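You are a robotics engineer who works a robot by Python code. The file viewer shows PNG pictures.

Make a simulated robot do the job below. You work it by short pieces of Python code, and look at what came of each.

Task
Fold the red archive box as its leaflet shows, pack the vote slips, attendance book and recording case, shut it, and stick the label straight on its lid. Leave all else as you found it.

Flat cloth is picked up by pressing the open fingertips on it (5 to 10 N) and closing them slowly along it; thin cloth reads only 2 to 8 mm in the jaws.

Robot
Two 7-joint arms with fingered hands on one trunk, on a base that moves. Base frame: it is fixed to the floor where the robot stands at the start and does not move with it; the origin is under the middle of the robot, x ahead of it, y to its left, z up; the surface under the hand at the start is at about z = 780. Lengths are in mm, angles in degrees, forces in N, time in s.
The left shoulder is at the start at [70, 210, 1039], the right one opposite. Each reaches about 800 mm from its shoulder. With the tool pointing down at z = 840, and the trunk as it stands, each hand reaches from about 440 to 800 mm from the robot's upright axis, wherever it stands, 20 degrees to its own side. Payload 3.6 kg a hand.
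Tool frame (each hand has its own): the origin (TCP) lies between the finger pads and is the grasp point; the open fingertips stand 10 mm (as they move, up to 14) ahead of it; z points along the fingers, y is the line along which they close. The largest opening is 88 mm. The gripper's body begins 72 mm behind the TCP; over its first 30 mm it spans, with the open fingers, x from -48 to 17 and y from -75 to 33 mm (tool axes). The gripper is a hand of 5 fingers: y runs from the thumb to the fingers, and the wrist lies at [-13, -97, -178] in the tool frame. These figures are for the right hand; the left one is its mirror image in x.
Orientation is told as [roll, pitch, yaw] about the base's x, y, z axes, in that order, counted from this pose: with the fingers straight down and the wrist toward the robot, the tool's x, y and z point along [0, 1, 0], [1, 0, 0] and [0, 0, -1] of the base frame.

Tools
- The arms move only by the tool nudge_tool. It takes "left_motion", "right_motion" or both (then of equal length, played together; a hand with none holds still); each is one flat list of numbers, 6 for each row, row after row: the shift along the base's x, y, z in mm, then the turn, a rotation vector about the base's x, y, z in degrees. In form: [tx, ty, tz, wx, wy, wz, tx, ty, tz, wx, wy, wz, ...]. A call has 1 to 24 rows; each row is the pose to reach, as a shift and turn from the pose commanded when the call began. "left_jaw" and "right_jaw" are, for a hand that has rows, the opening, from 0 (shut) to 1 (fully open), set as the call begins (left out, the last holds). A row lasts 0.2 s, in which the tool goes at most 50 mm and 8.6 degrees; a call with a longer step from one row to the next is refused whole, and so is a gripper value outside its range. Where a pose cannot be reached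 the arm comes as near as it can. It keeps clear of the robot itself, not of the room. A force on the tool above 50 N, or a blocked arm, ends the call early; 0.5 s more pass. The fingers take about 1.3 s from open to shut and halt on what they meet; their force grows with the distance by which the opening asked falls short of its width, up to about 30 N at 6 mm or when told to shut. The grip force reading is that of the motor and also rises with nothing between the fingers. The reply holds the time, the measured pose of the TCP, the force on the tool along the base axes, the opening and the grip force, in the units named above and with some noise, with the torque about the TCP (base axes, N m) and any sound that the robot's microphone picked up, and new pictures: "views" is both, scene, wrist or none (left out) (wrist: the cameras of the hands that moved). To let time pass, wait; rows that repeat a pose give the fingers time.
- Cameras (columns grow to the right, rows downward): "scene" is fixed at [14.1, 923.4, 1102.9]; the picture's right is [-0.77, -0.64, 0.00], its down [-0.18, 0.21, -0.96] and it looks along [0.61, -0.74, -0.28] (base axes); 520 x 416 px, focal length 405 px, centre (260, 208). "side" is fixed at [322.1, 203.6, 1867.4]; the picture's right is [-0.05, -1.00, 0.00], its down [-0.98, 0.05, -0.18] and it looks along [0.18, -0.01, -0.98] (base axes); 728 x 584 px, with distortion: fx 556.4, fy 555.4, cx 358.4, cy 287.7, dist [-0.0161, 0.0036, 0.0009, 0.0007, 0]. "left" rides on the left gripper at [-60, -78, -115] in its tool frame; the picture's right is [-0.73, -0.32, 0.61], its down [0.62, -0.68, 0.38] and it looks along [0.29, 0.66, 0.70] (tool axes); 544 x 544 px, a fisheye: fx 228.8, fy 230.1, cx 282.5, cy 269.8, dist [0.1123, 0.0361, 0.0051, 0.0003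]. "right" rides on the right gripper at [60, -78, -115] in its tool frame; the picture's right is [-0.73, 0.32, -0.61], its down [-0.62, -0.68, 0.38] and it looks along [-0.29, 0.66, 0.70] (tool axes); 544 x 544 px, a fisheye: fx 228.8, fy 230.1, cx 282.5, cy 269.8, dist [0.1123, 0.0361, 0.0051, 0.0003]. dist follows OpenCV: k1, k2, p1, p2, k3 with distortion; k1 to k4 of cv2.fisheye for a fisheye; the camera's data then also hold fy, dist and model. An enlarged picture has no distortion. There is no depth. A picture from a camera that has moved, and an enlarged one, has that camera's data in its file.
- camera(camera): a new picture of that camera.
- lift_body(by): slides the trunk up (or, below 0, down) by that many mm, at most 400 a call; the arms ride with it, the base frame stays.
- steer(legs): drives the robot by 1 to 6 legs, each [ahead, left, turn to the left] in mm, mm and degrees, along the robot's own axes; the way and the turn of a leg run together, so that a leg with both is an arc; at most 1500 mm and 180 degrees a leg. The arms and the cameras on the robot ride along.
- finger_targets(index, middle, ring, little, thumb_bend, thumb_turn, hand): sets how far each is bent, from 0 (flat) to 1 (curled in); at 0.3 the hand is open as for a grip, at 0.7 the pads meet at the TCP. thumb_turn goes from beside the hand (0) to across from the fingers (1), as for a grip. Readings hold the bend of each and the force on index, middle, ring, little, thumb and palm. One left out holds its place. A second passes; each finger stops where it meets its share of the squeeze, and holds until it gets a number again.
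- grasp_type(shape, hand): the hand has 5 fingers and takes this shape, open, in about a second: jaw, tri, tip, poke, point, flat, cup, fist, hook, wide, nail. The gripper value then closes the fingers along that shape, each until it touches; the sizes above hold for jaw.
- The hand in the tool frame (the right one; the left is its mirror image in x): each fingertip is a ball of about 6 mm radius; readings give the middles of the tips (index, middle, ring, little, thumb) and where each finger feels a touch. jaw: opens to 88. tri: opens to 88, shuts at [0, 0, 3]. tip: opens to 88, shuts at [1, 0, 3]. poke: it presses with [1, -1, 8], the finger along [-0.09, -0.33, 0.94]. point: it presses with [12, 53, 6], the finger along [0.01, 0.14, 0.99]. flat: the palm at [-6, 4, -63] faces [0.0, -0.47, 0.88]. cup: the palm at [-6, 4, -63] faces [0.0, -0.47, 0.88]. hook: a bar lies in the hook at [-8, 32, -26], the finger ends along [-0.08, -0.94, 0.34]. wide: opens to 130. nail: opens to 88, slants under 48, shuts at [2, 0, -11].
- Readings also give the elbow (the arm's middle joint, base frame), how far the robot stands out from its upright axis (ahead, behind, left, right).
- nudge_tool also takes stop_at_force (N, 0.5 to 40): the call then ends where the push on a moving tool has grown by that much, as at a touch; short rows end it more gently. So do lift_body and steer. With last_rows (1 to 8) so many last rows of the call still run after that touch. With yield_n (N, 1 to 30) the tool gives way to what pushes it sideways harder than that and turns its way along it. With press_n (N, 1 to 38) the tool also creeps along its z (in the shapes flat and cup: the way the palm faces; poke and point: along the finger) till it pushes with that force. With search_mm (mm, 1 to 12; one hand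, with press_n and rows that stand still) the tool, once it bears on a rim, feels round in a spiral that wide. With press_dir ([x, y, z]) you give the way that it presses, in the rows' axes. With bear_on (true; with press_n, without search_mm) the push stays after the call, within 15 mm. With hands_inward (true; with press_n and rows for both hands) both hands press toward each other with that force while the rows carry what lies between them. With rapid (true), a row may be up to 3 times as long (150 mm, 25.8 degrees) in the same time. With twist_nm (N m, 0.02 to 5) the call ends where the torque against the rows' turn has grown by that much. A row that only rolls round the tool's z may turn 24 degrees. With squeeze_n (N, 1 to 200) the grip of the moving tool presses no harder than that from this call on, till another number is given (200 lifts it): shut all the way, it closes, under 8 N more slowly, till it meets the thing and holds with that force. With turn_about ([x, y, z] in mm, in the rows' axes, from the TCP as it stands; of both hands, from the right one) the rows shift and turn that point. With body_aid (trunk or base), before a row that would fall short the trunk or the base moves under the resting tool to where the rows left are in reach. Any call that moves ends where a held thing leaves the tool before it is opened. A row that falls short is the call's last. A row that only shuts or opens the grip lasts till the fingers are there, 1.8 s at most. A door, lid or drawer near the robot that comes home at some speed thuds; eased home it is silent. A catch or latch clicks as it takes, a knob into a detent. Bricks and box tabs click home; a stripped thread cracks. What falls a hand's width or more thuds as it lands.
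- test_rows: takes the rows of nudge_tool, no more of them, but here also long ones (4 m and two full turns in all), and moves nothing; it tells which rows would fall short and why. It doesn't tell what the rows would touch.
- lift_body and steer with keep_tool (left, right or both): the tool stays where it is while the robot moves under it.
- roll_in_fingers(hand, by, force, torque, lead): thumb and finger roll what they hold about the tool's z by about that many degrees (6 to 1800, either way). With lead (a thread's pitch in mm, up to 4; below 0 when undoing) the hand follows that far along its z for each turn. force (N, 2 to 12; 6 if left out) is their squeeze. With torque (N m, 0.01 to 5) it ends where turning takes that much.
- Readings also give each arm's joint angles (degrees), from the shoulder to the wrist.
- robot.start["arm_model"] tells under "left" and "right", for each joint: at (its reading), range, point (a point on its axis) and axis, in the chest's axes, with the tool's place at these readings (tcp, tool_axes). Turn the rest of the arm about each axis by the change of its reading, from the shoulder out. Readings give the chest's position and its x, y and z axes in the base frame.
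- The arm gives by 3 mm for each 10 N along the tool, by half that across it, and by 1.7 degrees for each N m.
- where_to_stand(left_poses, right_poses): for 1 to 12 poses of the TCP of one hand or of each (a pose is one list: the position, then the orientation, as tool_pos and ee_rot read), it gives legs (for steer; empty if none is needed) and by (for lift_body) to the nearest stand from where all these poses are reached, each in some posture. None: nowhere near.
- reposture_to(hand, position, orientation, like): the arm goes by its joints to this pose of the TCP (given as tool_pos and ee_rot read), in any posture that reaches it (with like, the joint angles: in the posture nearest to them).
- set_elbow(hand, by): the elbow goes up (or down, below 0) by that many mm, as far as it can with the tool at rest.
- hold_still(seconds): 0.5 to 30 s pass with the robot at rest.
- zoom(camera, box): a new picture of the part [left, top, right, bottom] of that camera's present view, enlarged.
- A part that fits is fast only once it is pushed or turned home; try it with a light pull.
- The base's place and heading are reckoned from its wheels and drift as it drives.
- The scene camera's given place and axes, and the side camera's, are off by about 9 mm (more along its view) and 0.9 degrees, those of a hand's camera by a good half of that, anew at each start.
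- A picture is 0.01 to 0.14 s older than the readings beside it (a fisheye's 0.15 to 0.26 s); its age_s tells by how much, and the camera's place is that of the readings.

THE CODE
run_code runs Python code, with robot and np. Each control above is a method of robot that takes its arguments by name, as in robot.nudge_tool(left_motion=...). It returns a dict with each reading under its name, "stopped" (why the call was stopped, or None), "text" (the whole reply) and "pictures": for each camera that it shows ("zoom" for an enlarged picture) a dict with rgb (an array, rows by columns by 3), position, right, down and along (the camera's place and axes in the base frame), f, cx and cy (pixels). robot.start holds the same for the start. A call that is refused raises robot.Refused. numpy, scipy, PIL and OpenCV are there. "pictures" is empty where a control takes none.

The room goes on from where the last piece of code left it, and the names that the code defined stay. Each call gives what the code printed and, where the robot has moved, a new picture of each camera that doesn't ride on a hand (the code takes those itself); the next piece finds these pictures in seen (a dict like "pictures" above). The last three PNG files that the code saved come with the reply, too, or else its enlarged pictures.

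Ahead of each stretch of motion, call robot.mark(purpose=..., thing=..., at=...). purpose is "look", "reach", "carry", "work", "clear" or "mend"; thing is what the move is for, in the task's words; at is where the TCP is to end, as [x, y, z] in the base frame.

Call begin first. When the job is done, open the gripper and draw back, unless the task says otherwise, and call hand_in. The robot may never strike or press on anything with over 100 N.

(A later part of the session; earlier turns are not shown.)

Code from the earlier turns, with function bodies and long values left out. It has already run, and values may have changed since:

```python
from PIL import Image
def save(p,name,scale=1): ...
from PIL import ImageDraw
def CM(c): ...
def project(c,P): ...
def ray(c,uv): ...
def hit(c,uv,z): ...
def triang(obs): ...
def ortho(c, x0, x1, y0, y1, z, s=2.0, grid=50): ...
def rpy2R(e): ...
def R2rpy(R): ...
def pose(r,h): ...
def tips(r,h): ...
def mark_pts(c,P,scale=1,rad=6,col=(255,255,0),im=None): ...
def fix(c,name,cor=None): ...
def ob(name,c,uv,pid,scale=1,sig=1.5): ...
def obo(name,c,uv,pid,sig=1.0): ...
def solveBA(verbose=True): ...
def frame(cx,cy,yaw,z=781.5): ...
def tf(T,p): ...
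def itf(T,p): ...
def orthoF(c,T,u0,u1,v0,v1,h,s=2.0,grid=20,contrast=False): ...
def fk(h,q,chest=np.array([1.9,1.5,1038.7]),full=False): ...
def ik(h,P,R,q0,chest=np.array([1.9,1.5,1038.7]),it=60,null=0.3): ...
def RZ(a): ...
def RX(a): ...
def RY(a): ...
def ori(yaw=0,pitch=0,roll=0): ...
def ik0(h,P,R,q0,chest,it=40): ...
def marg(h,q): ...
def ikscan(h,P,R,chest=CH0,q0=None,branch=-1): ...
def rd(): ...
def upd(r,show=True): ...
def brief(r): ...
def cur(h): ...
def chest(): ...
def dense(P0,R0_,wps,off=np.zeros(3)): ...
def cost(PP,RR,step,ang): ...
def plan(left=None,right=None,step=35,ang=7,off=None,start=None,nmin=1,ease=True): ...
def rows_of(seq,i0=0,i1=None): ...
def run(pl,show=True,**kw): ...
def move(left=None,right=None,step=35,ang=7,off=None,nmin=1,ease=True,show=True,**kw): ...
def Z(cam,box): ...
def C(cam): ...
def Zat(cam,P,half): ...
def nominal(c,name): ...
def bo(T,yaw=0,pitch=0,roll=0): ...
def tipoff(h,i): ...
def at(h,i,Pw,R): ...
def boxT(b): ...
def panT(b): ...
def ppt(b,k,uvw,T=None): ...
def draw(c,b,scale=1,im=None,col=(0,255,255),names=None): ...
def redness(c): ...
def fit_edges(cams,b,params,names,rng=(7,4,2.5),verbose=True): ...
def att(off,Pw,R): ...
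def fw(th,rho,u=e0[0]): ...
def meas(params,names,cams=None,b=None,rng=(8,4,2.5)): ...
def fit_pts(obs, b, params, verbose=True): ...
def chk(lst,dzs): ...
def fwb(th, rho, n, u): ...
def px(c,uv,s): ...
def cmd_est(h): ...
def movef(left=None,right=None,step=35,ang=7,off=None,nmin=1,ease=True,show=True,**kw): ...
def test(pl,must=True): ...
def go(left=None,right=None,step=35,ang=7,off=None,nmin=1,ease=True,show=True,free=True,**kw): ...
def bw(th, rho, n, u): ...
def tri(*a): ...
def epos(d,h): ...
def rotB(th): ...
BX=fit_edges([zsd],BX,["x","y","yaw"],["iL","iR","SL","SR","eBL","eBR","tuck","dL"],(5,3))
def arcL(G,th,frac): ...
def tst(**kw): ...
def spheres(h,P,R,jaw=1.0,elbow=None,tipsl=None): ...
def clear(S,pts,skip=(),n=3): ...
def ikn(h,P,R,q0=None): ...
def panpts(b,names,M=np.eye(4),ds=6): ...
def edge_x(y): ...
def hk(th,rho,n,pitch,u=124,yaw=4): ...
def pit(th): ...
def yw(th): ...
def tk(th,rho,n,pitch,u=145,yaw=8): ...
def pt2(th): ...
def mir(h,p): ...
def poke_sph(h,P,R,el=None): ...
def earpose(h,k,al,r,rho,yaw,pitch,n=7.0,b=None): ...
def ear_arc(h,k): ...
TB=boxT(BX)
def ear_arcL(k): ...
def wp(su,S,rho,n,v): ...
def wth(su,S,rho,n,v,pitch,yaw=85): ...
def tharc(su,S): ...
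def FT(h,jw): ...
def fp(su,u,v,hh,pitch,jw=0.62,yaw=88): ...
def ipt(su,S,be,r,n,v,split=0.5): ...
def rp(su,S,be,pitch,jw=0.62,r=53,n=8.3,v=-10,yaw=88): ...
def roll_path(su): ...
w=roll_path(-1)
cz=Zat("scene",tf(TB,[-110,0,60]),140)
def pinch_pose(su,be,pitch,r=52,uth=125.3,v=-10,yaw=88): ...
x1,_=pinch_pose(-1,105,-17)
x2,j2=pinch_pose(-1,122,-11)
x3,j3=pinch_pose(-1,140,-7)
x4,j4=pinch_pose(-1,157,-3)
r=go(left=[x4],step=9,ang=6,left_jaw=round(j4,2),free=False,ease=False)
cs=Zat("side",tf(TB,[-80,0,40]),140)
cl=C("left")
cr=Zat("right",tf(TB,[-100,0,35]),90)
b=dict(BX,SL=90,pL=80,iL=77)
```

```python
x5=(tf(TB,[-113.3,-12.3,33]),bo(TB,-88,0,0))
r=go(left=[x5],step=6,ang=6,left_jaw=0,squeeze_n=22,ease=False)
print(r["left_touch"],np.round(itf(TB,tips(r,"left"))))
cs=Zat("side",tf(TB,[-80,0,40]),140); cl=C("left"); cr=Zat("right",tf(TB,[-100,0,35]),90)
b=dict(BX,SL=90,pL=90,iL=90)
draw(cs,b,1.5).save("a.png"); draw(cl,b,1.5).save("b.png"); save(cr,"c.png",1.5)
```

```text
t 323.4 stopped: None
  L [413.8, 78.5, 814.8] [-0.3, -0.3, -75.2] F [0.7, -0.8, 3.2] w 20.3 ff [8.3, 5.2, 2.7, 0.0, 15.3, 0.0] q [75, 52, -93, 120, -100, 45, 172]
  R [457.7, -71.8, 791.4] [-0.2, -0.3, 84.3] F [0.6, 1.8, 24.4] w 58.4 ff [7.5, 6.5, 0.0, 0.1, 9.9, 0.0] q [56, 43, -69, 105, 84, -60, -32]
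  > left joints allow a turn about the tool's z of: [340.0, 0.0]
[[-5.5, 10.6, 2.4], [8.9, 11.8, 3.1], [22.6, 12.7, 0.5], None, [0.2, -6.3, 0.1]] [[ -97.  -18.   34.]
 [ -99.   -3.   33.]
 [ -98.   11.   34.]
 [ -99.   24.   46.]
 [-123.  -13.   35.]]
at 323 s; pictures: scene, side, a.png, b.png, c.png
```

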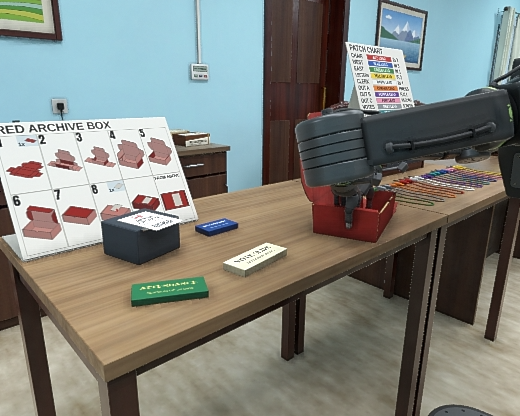

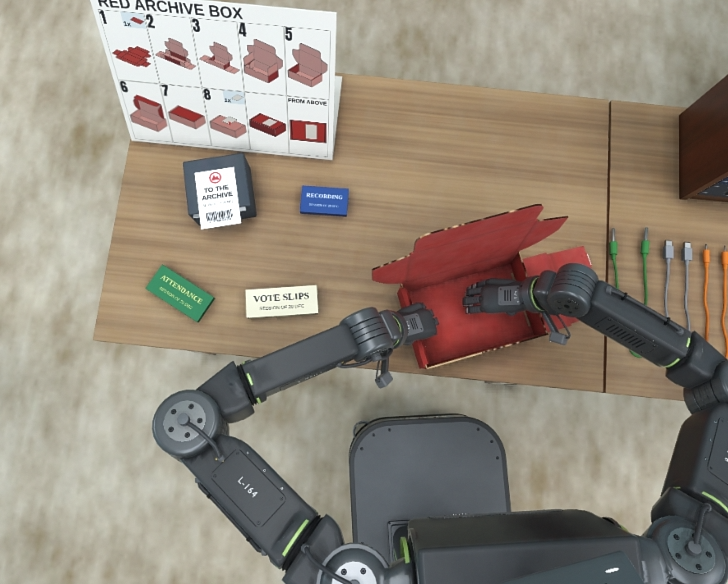

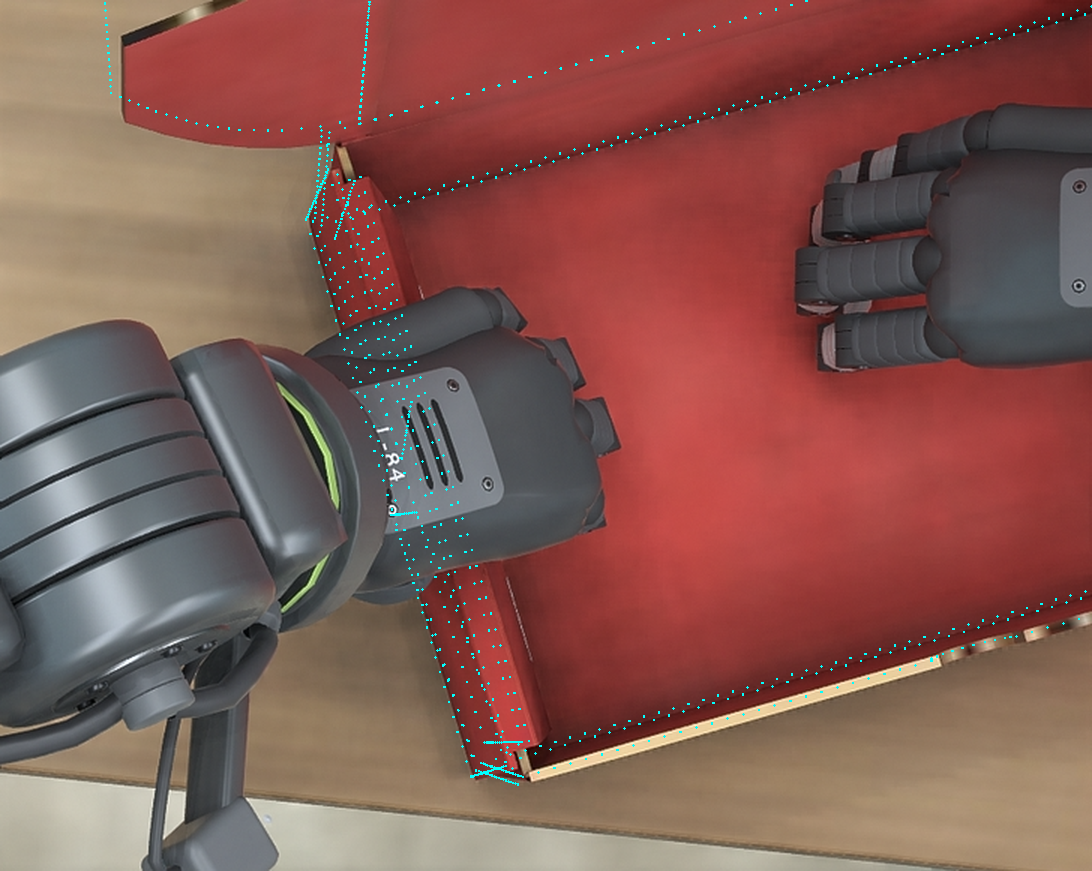

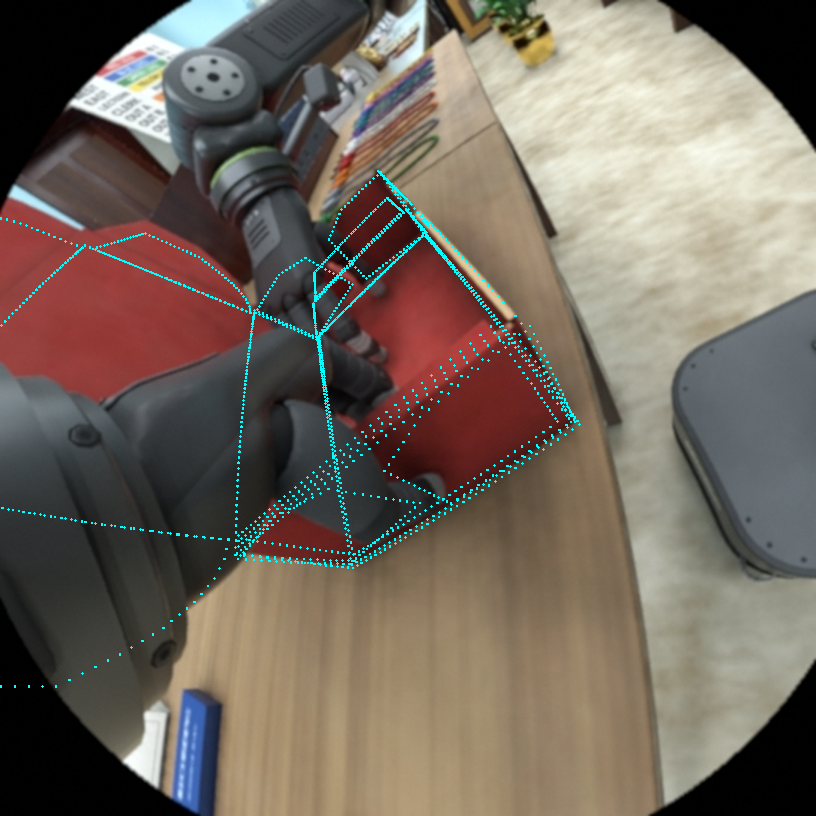

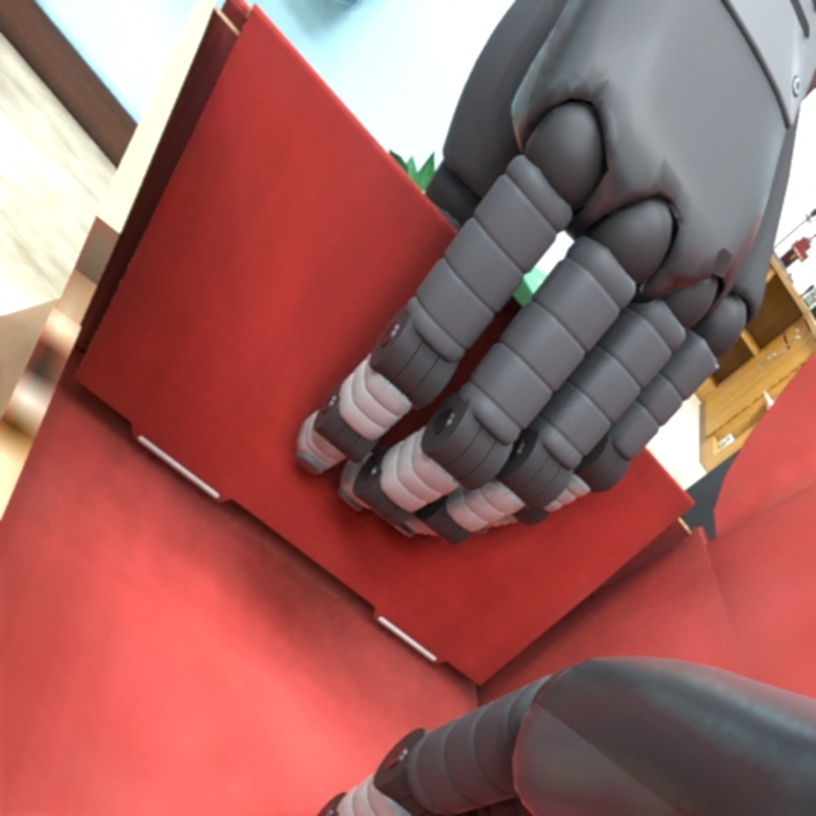

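```python
r=upd(robot.nudge_tool(left_motion=[0,0,0,0,0,0]*5,left_jaw=0))
print(r["text"])
cr=Zat("right",tf(TB,[-100,0,20]),70); save(cr,"a.png",1.5)
save(Zat("side",tf(TB,[-110,0,40]),100),"b.png",1.5); save(Zat("scene",tf(TB,[-110,0,40]),110),"c.png",2)
```

```text
t 324.7 stopped: None
  L [413.7, 78.5, 814.7] [-0.3, -0.2, -75.2] F [1.9, -2.1, 4.3] w 19.2 ff [9.2, 5.4, 2.5, 1.5, 17.4, 0.0] q [75, 52, -93, 120, -100, 45, 172]
  R [457.7, -71.8, 791.4] [-0.2, -0.3, 84.3] F [1.0, 0.3, 23.8] w 58.4 ff [7.6, 6.3, 0.0, 0.0, 9.9, 0.0] q [56, 43, -69, 105, 84, -60, -32]
  > left joints allow a turn about the tool's z of: [340.0, 0.0]
clock: 324.7
left_tool_pos: [413.7, 78.5, 814.7]
left_ee_rot: [-0.3, -0.2, -75.2]
left_ft_force: [1.9, -2.1, 4.3]
left_mean force: [1.69, -1.47, 3.21]
left_torque: [0.06, 0.0, -0.1]
left_gripper_width: 19.2
left_finger_force: 22.2
left_shape: jaw
left_bend: [0.64, 0.63, 0.63, 0.65, 0.62, 1.0]
left_finger forces: [9.2, 5.4, 2.5, 1.5, 17.4, 0.0]
left_fingertips: [[-4.8, 13.7, 1.6], [8.7, 14.7, 2.3], [23.1, 15.4, -0.8], [35.9, 13.6, -10.0], [-0.3, -9.7, 0.7]]
left_touch: [[-4.2, 11.2, 2.7], [9.0, 10.6, 3.0], [22.2, 10.5, -0.4], [35.9, 9.3, -10.3], [0.0, -7.5, 0.7]]
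left_joint angles: [75.2, 52.1, -93.0, 120.1, -100.1, 45.0, 171.7]
left_elbow: [274.2, 435.9, 1041.6]
right_tool_pos: [457.7, -71.8, 791.4]
right_ee_rot: [-0.2, -0.3, 84.3]
right_ft_force: [1.0, 0.3, 23.8]
right_mean force: [-0.04, 0.43, 24.06]
right_still pressing with: 24
right_torque: [0.13, 0.03, -0.01]
right_gripper_width: 58.4
right_finger_force: 0.9
right_shape: jaw
right_bend: [0.42, 0.44, 0.42, 0.42, 0.44, 0.99]
right_finger forces: [7.6, 6.3, 0.0, 0.0, 9.9, 0.0]
right_fingertips: [[4.7, 37.1, 2.8], [-8.5, 35.0, 2.8], [-22.6, 36.9, 0.5], [-36.6, 39.0, -10.9], [0.5, -37.8, 1.7]]
right_touch: [[9.1, 39.8, 9.2], [-8.2, 35.4, 9.8], -, -, [5.2, -42.2, 8.8]]
right_joint angles: [55.6, 43.0, -68.8, 104.8, 84.2, -59.9, -32.5]
right_elbow: [278.5, -397.6, 969.1]
left joints allow a turn about the tool's z of: [340.0, 0.0]
trunk travel left (down, up): [-633.0, 307.0]
robot x, y, heading: [-1.7, -1.9, 0.1]
stands out: [514.0, 267.0, 498.0, 472.0]
chest position: [0.6, -0.3, 1097.6]
chest axes: [[1.0, 0.0, -0.0002], [0.0, 1.0, -0.0002], [0.0002, 0.0002, 1.0]]
at 325 s; pictures: scene, side, a.png, b.png, c.png
```

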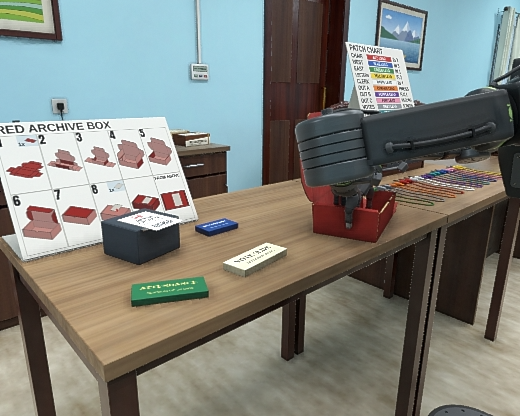

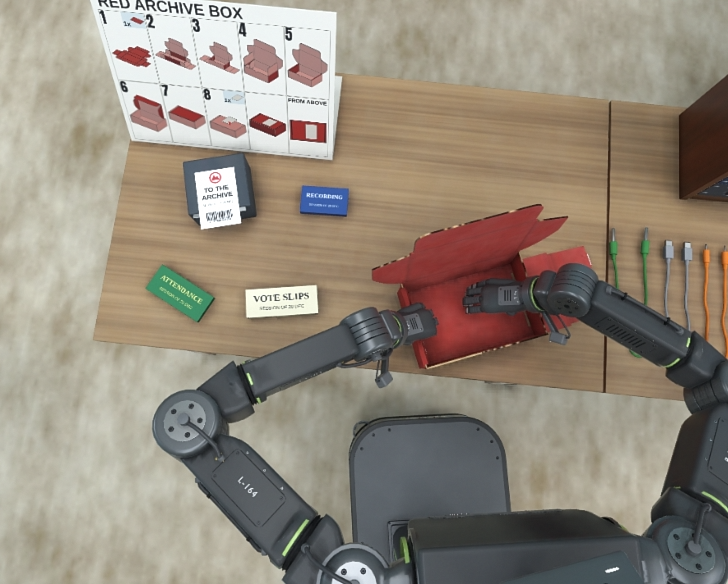

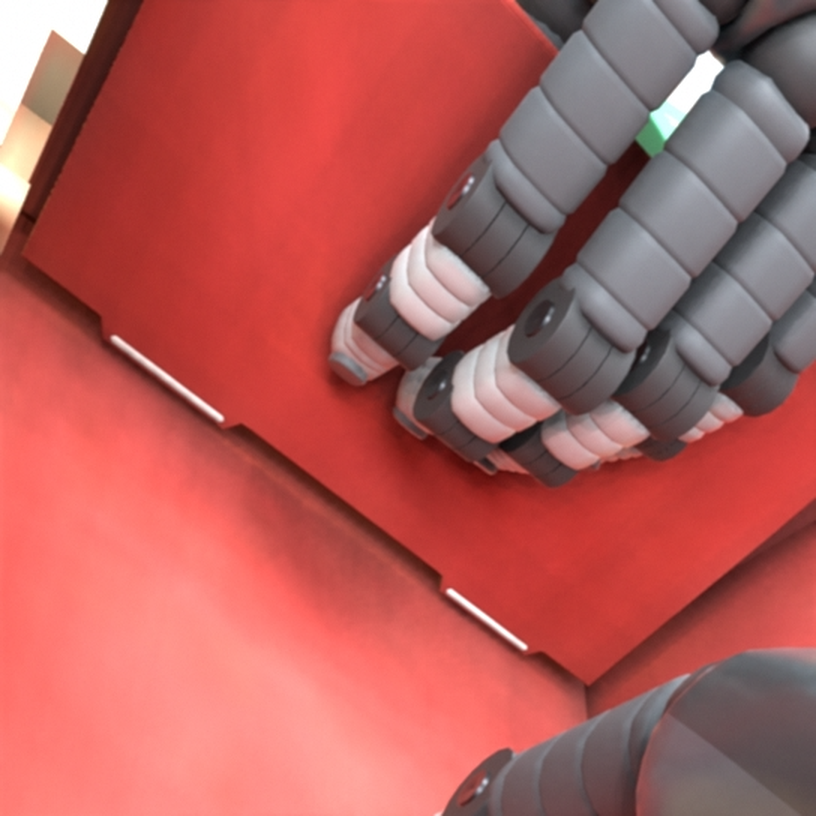

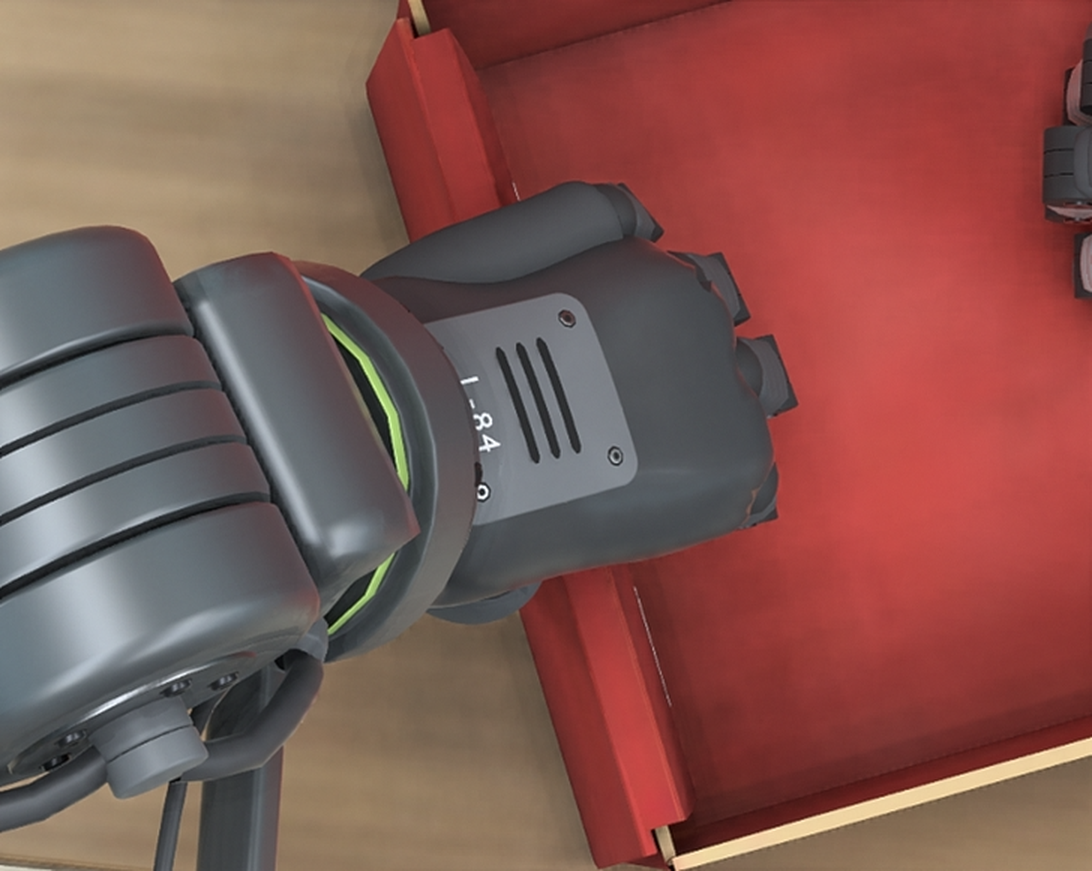

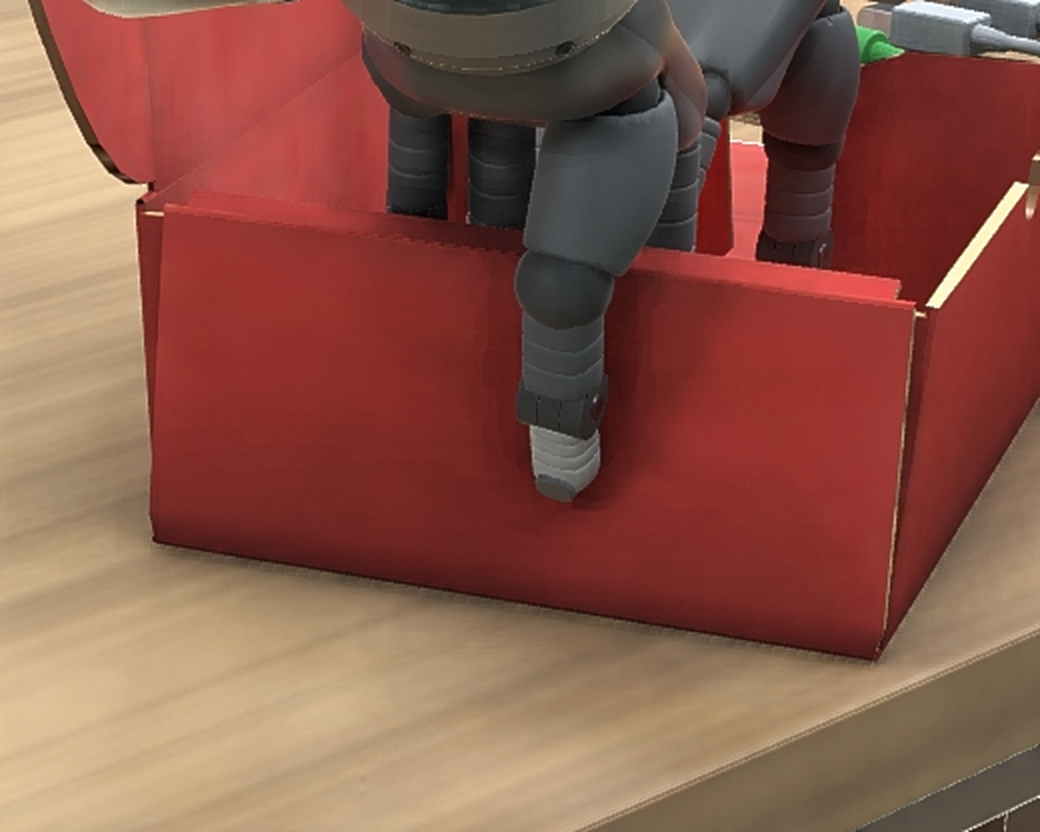

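```python
r=upd(robot.nudge_tool(left_motion=[0,0,1.5,0,0,0]*5,left_jaw=0,squeeze_n=40))
print(r["left_finger_force"],r["left_mean force"],r["left_fingertips"])
cr=Zat("right",tf(TB,[-100,0,20]),70); save(cr,"a.png",1.5)
save(Zat("side",tf(TB,[-110,0,40]),100),"b.png",1.5)
```

```text
t 325.8 stopped: None
  L [414.1, 78.7, 815.2] [-0.3, -0.1, -75.2] F [1.7, -1.0, 1.0] w 14.7 ff [12.7, 7.3, 2.7, 1.4, 24.1, 0.1] q [75, 52, -93, 120, -100, 45, 172]
  R [457.8, -71.7, 791.4] [-0.2, -0.3, 84.4] F [0.2, -0.4, 25.2] w 58.4 ff [7.9, 6.6, 0.0, 0.0, 10.0, 0.0] q [56, 43, -69, 105, 84, -60, -32]
  > left joints allow a turn about the tool's z of: [340.0, 0.0]
30.3 [1.01, -0.5, 1.52] [[-5.3, 12.7, 2.9], [7.5, 12.6, 2.9], [22.8, 14.4, -1.5], [34.6, 12.4, -11.7], [-0.3, -9.7, 0.7]]
at 326 s; pictures: scene, side, a.png, b.png
```

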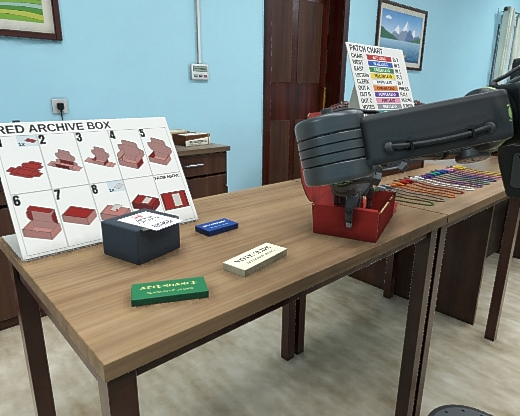

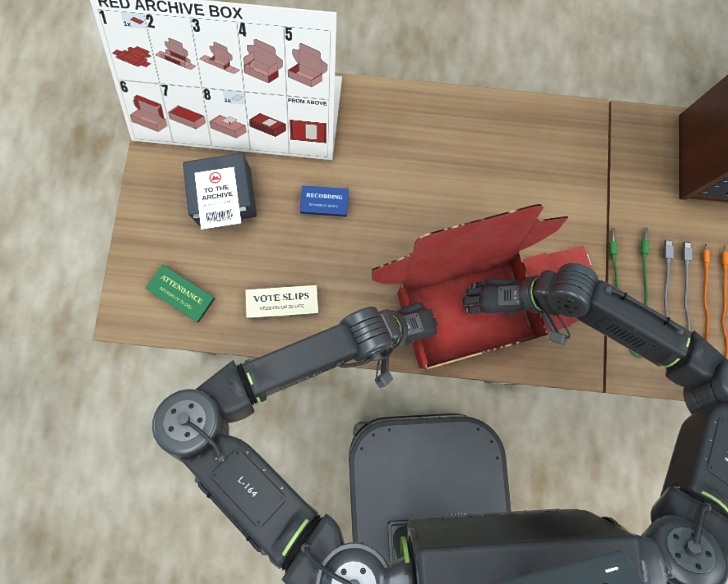

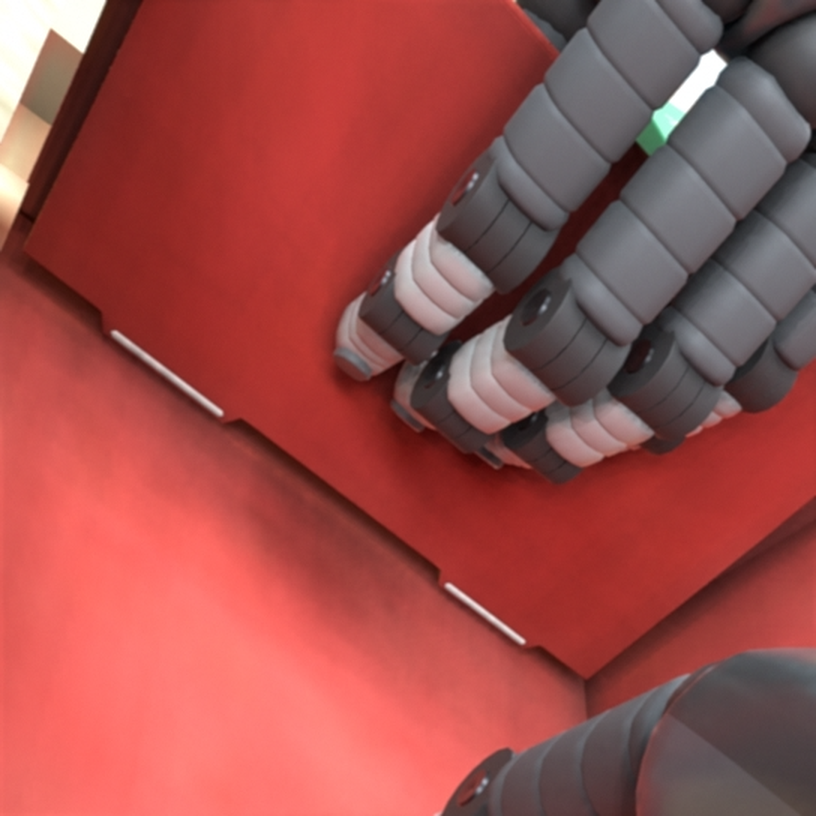

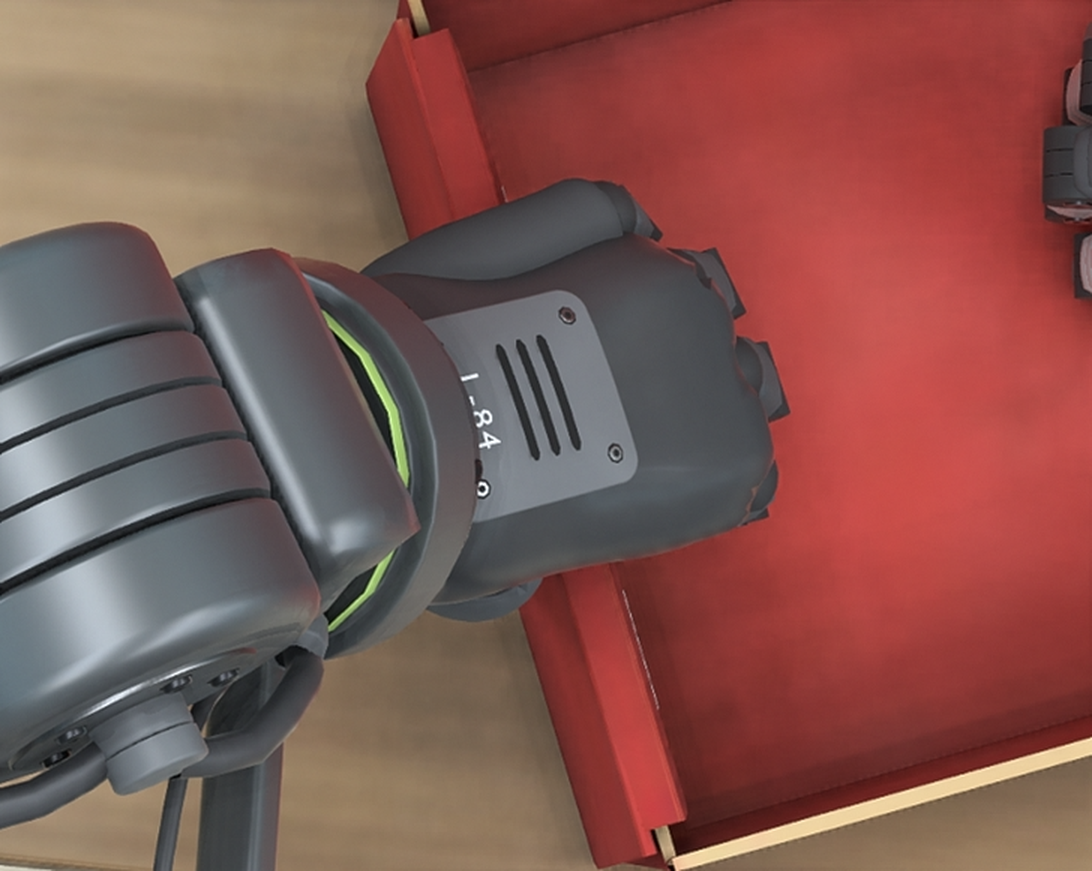

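```python
cr=Zat("right",tf(TB,[-100,0,20]),70); cs=Zat("side",tf(TB,[-110,0,40]),100); cz=Zat("scene",tf(TB,[-110,0,40]),110)
for n,a,b_ in (("tab front end",(113,333),(657,710)),("tab back end",(220,413),(623,590))):
    o=tri((cr,a,1.5),(cs,b_,1.5)); print(n,o if not isinstance(o,tuple) else (np.round(itf(TB,o[0]),1),o[1:]), np.round(itf(TB,o),1) if not isinstance(o,tuple) else "")
c1=Zat("side",tf(TB,[-112,-60,50]),40); c2=Zat("side",tf(TB,[-112,60,50]),40)
def grid(c,pts,scale=1.5):
    im=Image.fromarray(c["rgb"]); im=im.resize((int(im.width*scale),int(im.height*scale)),Image.LANCZOS); d=ImageDraw.Draw(im)
    for p,col in pts:
        x,y=(project(c,np.array(p,float))+0.5)*scale-0.5; d.ellipse([x-2,y-2,x+2,y+2],fill=col)
    return im
pts=[(tf(TB,[u,v,3]),(0,255,255)) for u in (-110,-105,-100) for v in range(-72,73,8)]+[(tf(TB,[u,v,78]),(255,255,0)) for u in (-119,-110) for v in range(-72,73,8)]
grid(c1,pts).save("a.png"); grid(c2,pts).save("b.png"); grid(cr,pts).save("c.png")
```

```text
tab front end [377.9  56.7 785.8] [-99.5 -52.3   5.8]
tab back end [400.2  61.4 785.9] [-99.3 -29.5   5.9]
at 326 s; pictures: a.png, b.png, c.png
```

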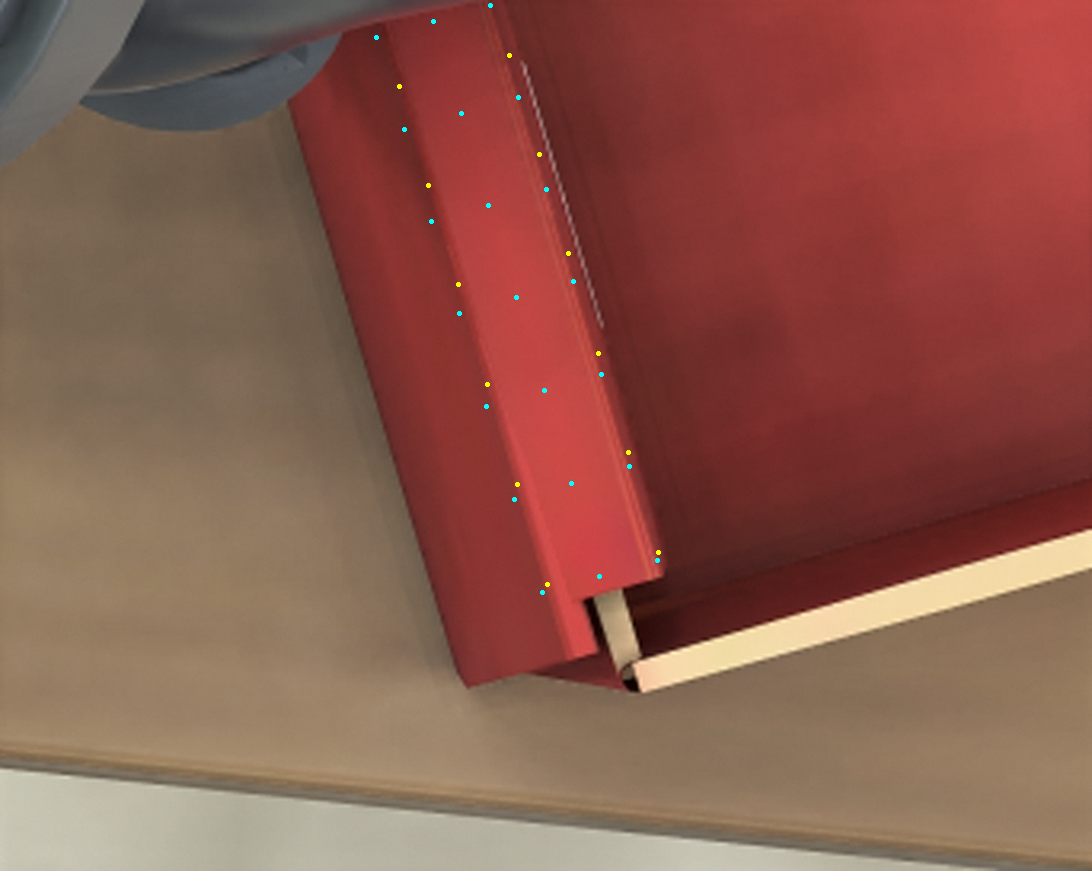

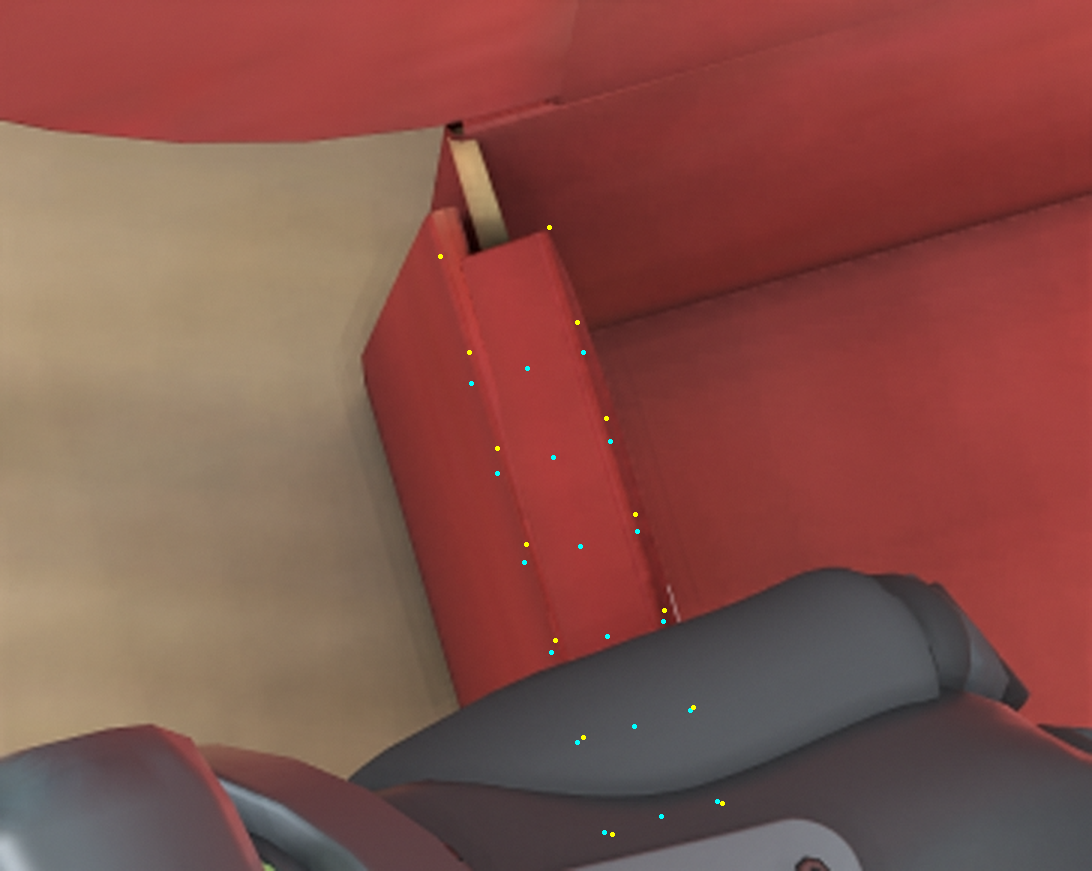

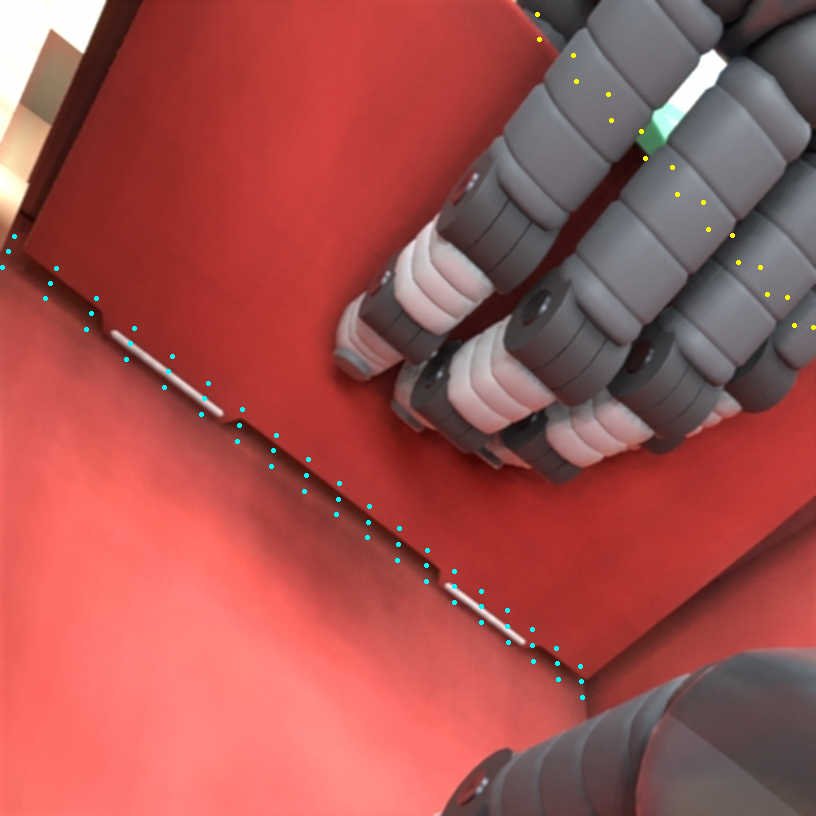

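```python
x6=(tf(TB,[-111.5,-8,17]),bo(TB,-90,5,0))
print(tst(left=[x6]))
r=upd(robot.nudge_tool(left_motion=[0,0,0,0,0,0],left_jaw=0.27),False)
r=go(left=[x6],step=8,ang=4,ease=False)
print(r["left_touch"],np.round(itf(TB,tips(r,"left"))))
r=upd(robot.nudge_tool(left_motion=[0,0,0,0,0,0]*2,left_jaw=0,squeeze_n=40))
print(r["left_finger_force"],r["left_touch"],np.round(itf(TB,tips(r,"left")),1))
cr=Zat("right",tf(TB,[-100,0,20]),70); grid(cr,pts).save("a.png")
grid(Zat("side",tf(TB,[-112,-60,50]),40),pts).save("b.png")
```

```text
every row is in reach
t 328.1 stopped: None
  L [417.9, 76.2, 798.0] [0.2, 5.4, -77.4] F [0.5, -1.1, 0.8] w 25.2 ff [1.2, 0.1, 0.3, 0.1, 0.0, 0.1] q [76, 48, -95, 117, -101, 49, 171]
  R [457.7, -71.8, 791.4] [-0.2, -0.3, 84.3] F [-0.3, -0.4, 24.2] w 58.4 ff [7.5, 6.4, 0.1, 0.0, 10.5, 0.0] q [56, 43, -69, 105, 84, -60, -32]
  > left joints allow a turn about the tool's z of: [340.0, 0.0]
[[-5.7, 12.0, 3.4], None, [22.7, 11.3, 1.1], None, None] [[ -94.  -15.   13.]
 [ -93.   -1.   14.]
 [ -93.   14.   18.]
 [ -93.   27.   27.]
 [-125.   -8.   19.]]
t 329.1 stopped: None
  L [416.3, 79.8, 794.6] [0.1, 5.3, -77.3] F [-3.2, 9.1, 0.4] w 13.8 ff [8.9, 3.6, 0.0, 0.0, 21.1, 0.1] q [76, 48, -95, 117, -101, 49, 171]
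  R [456.4, -71.7, 791.1] [-0.2, -0.4, 84.3] F [0.6, -3.0, 23.7] w 58.6 ff [10.7, 6.0, 0.0, 0.1, 7.1, 0.1] q [55, 43, -69, 105, 84, -60, -33]
  > left joints allow a turn about the tool's z of: [340.0, 0.0]
29.8 [[-4.4, 6.0, 1.3], [8.8, 5.8, 2.2], None, None, [0.5, -4.3, -0.4]] [[-104.6  -13.    12.9]
 [-104.9   -0.7   12.6]
 [-102.1   13.    14.1]
 [-100.7   26.3   23.2]
 [-121.2   -9.9   14.1]]
at 329 s; pictures: scene, side, a.png, b.png
```

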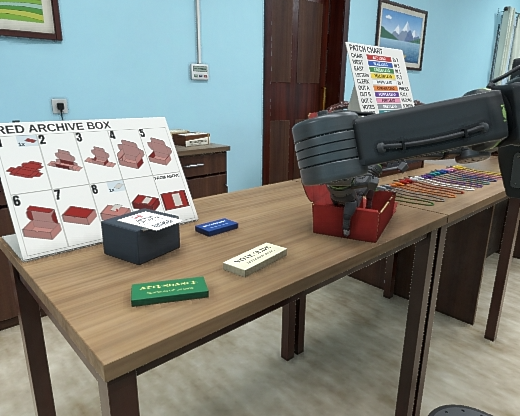

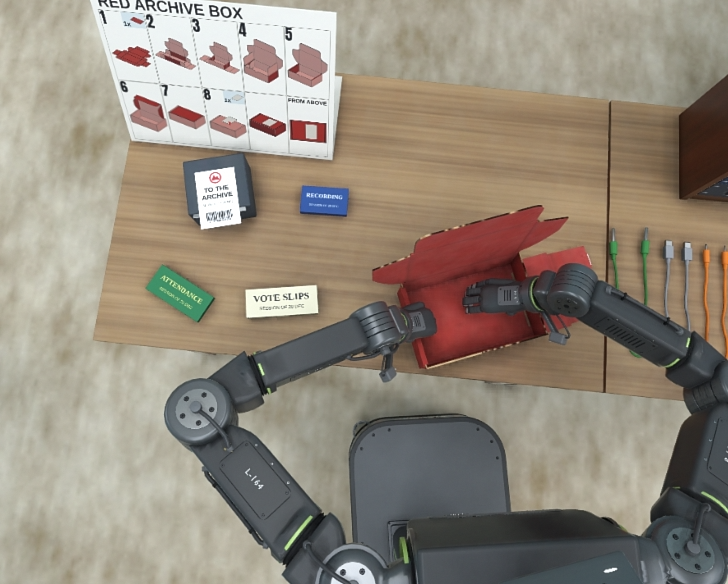

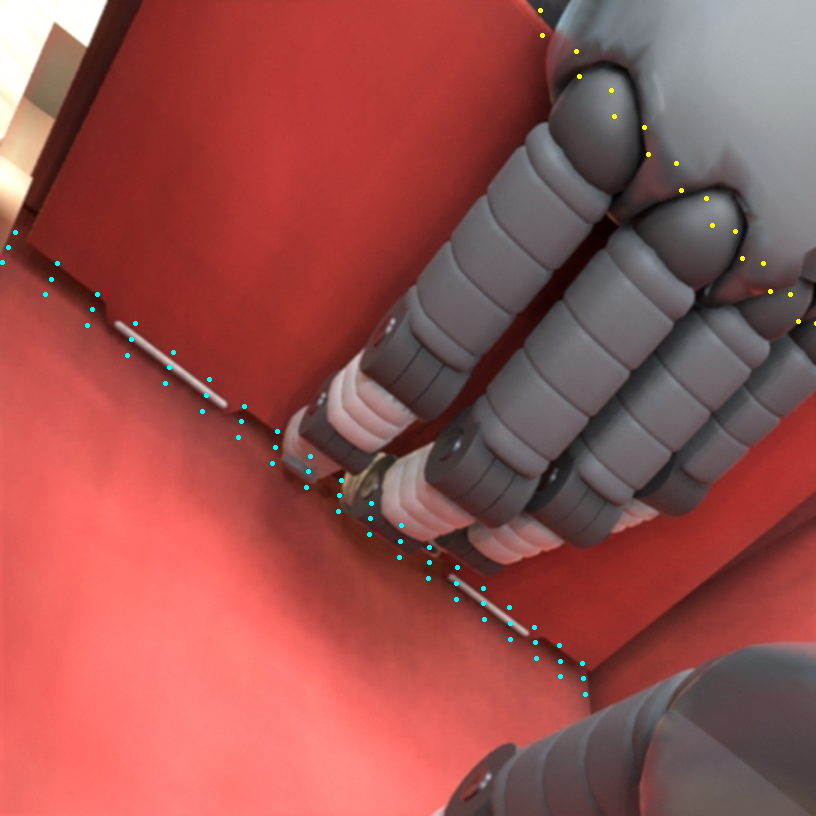

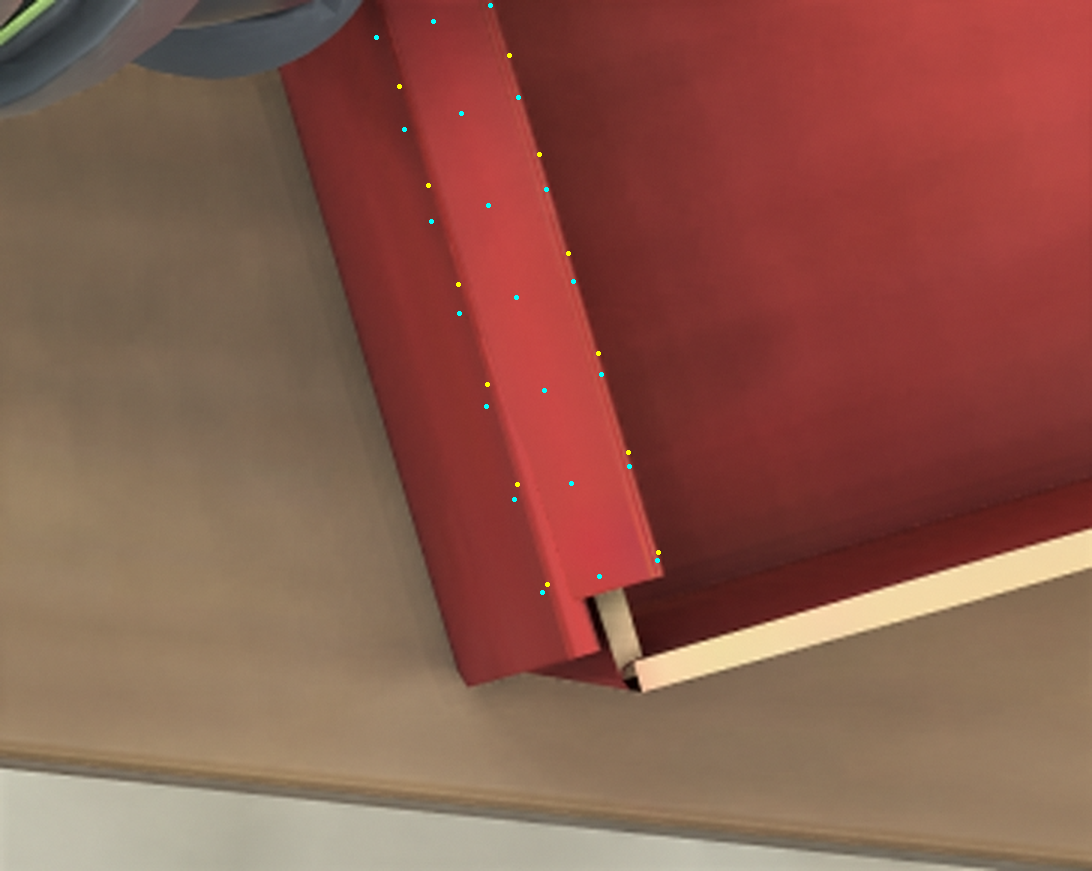

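```python
d=TB[:3,:3]@np.array([-1,0,0.])
rows=[]
for s in (1.5,3,4.5,5.5,5.5,5.5): rows+=[*(d*s+[0,0,0.2*s]),0,0,0]
r=upd(robot.nudge_tool(left_motion=rows))
print(r["left_finger_force"],r["left_touch"],np.round(itf(TB,tips(r,"left")),1),np.round(itf(TB,cur("left")[0]),1))
cr=Zat("right",tf(TB,[-100,0,20]),70); grid(cr,pts).save("a.png")
grid(Zat("side",tf(TB,[-112,-60,50]),40),pts).save("b.png")
```

```text
t 330.5 stopped: None
  L [415.9, 82.2, 796.2] [0.1, 5.2, -77.7] F [-2.2, -2.2, -0.3] w 9.9 ff [12.1, 7.3, 2.7, 1.4, 22.2, 0.0] q [76, 49, -95, 117, -100, 49, 170]
  R [457.6, -72.4, 791.4] [-0.2, -0.3, 84.2] F [1.1, 0.8, 24.8] w 58.6 ff [7.5, 6.3, 0.0, 0.0, 10.2, 0.0] q [56, 43, -69, 105, 84, -60, -32]
  > left joints allow a turn about the tool's z of: [340.0, 0.0]
30.1 [[-3.3, 6.9, 2.2], [9.4, 7.7, 3.1], [23.1, 6.2, 0.7], [35.9, 5.9, -10.6], [0.1, -2.7, 0.2]] [[-105.6  -12.3   13.2]
 [-106.6   -1.    13.2]
 [-105.5   13.3   16.8]
 [-105.3   26.3   26.1]
 [-122.1  -10.6   15.4]] [-116.1   -9.6   16.2]
at 331 s; pictures: scene, side, a.png, b.png
```

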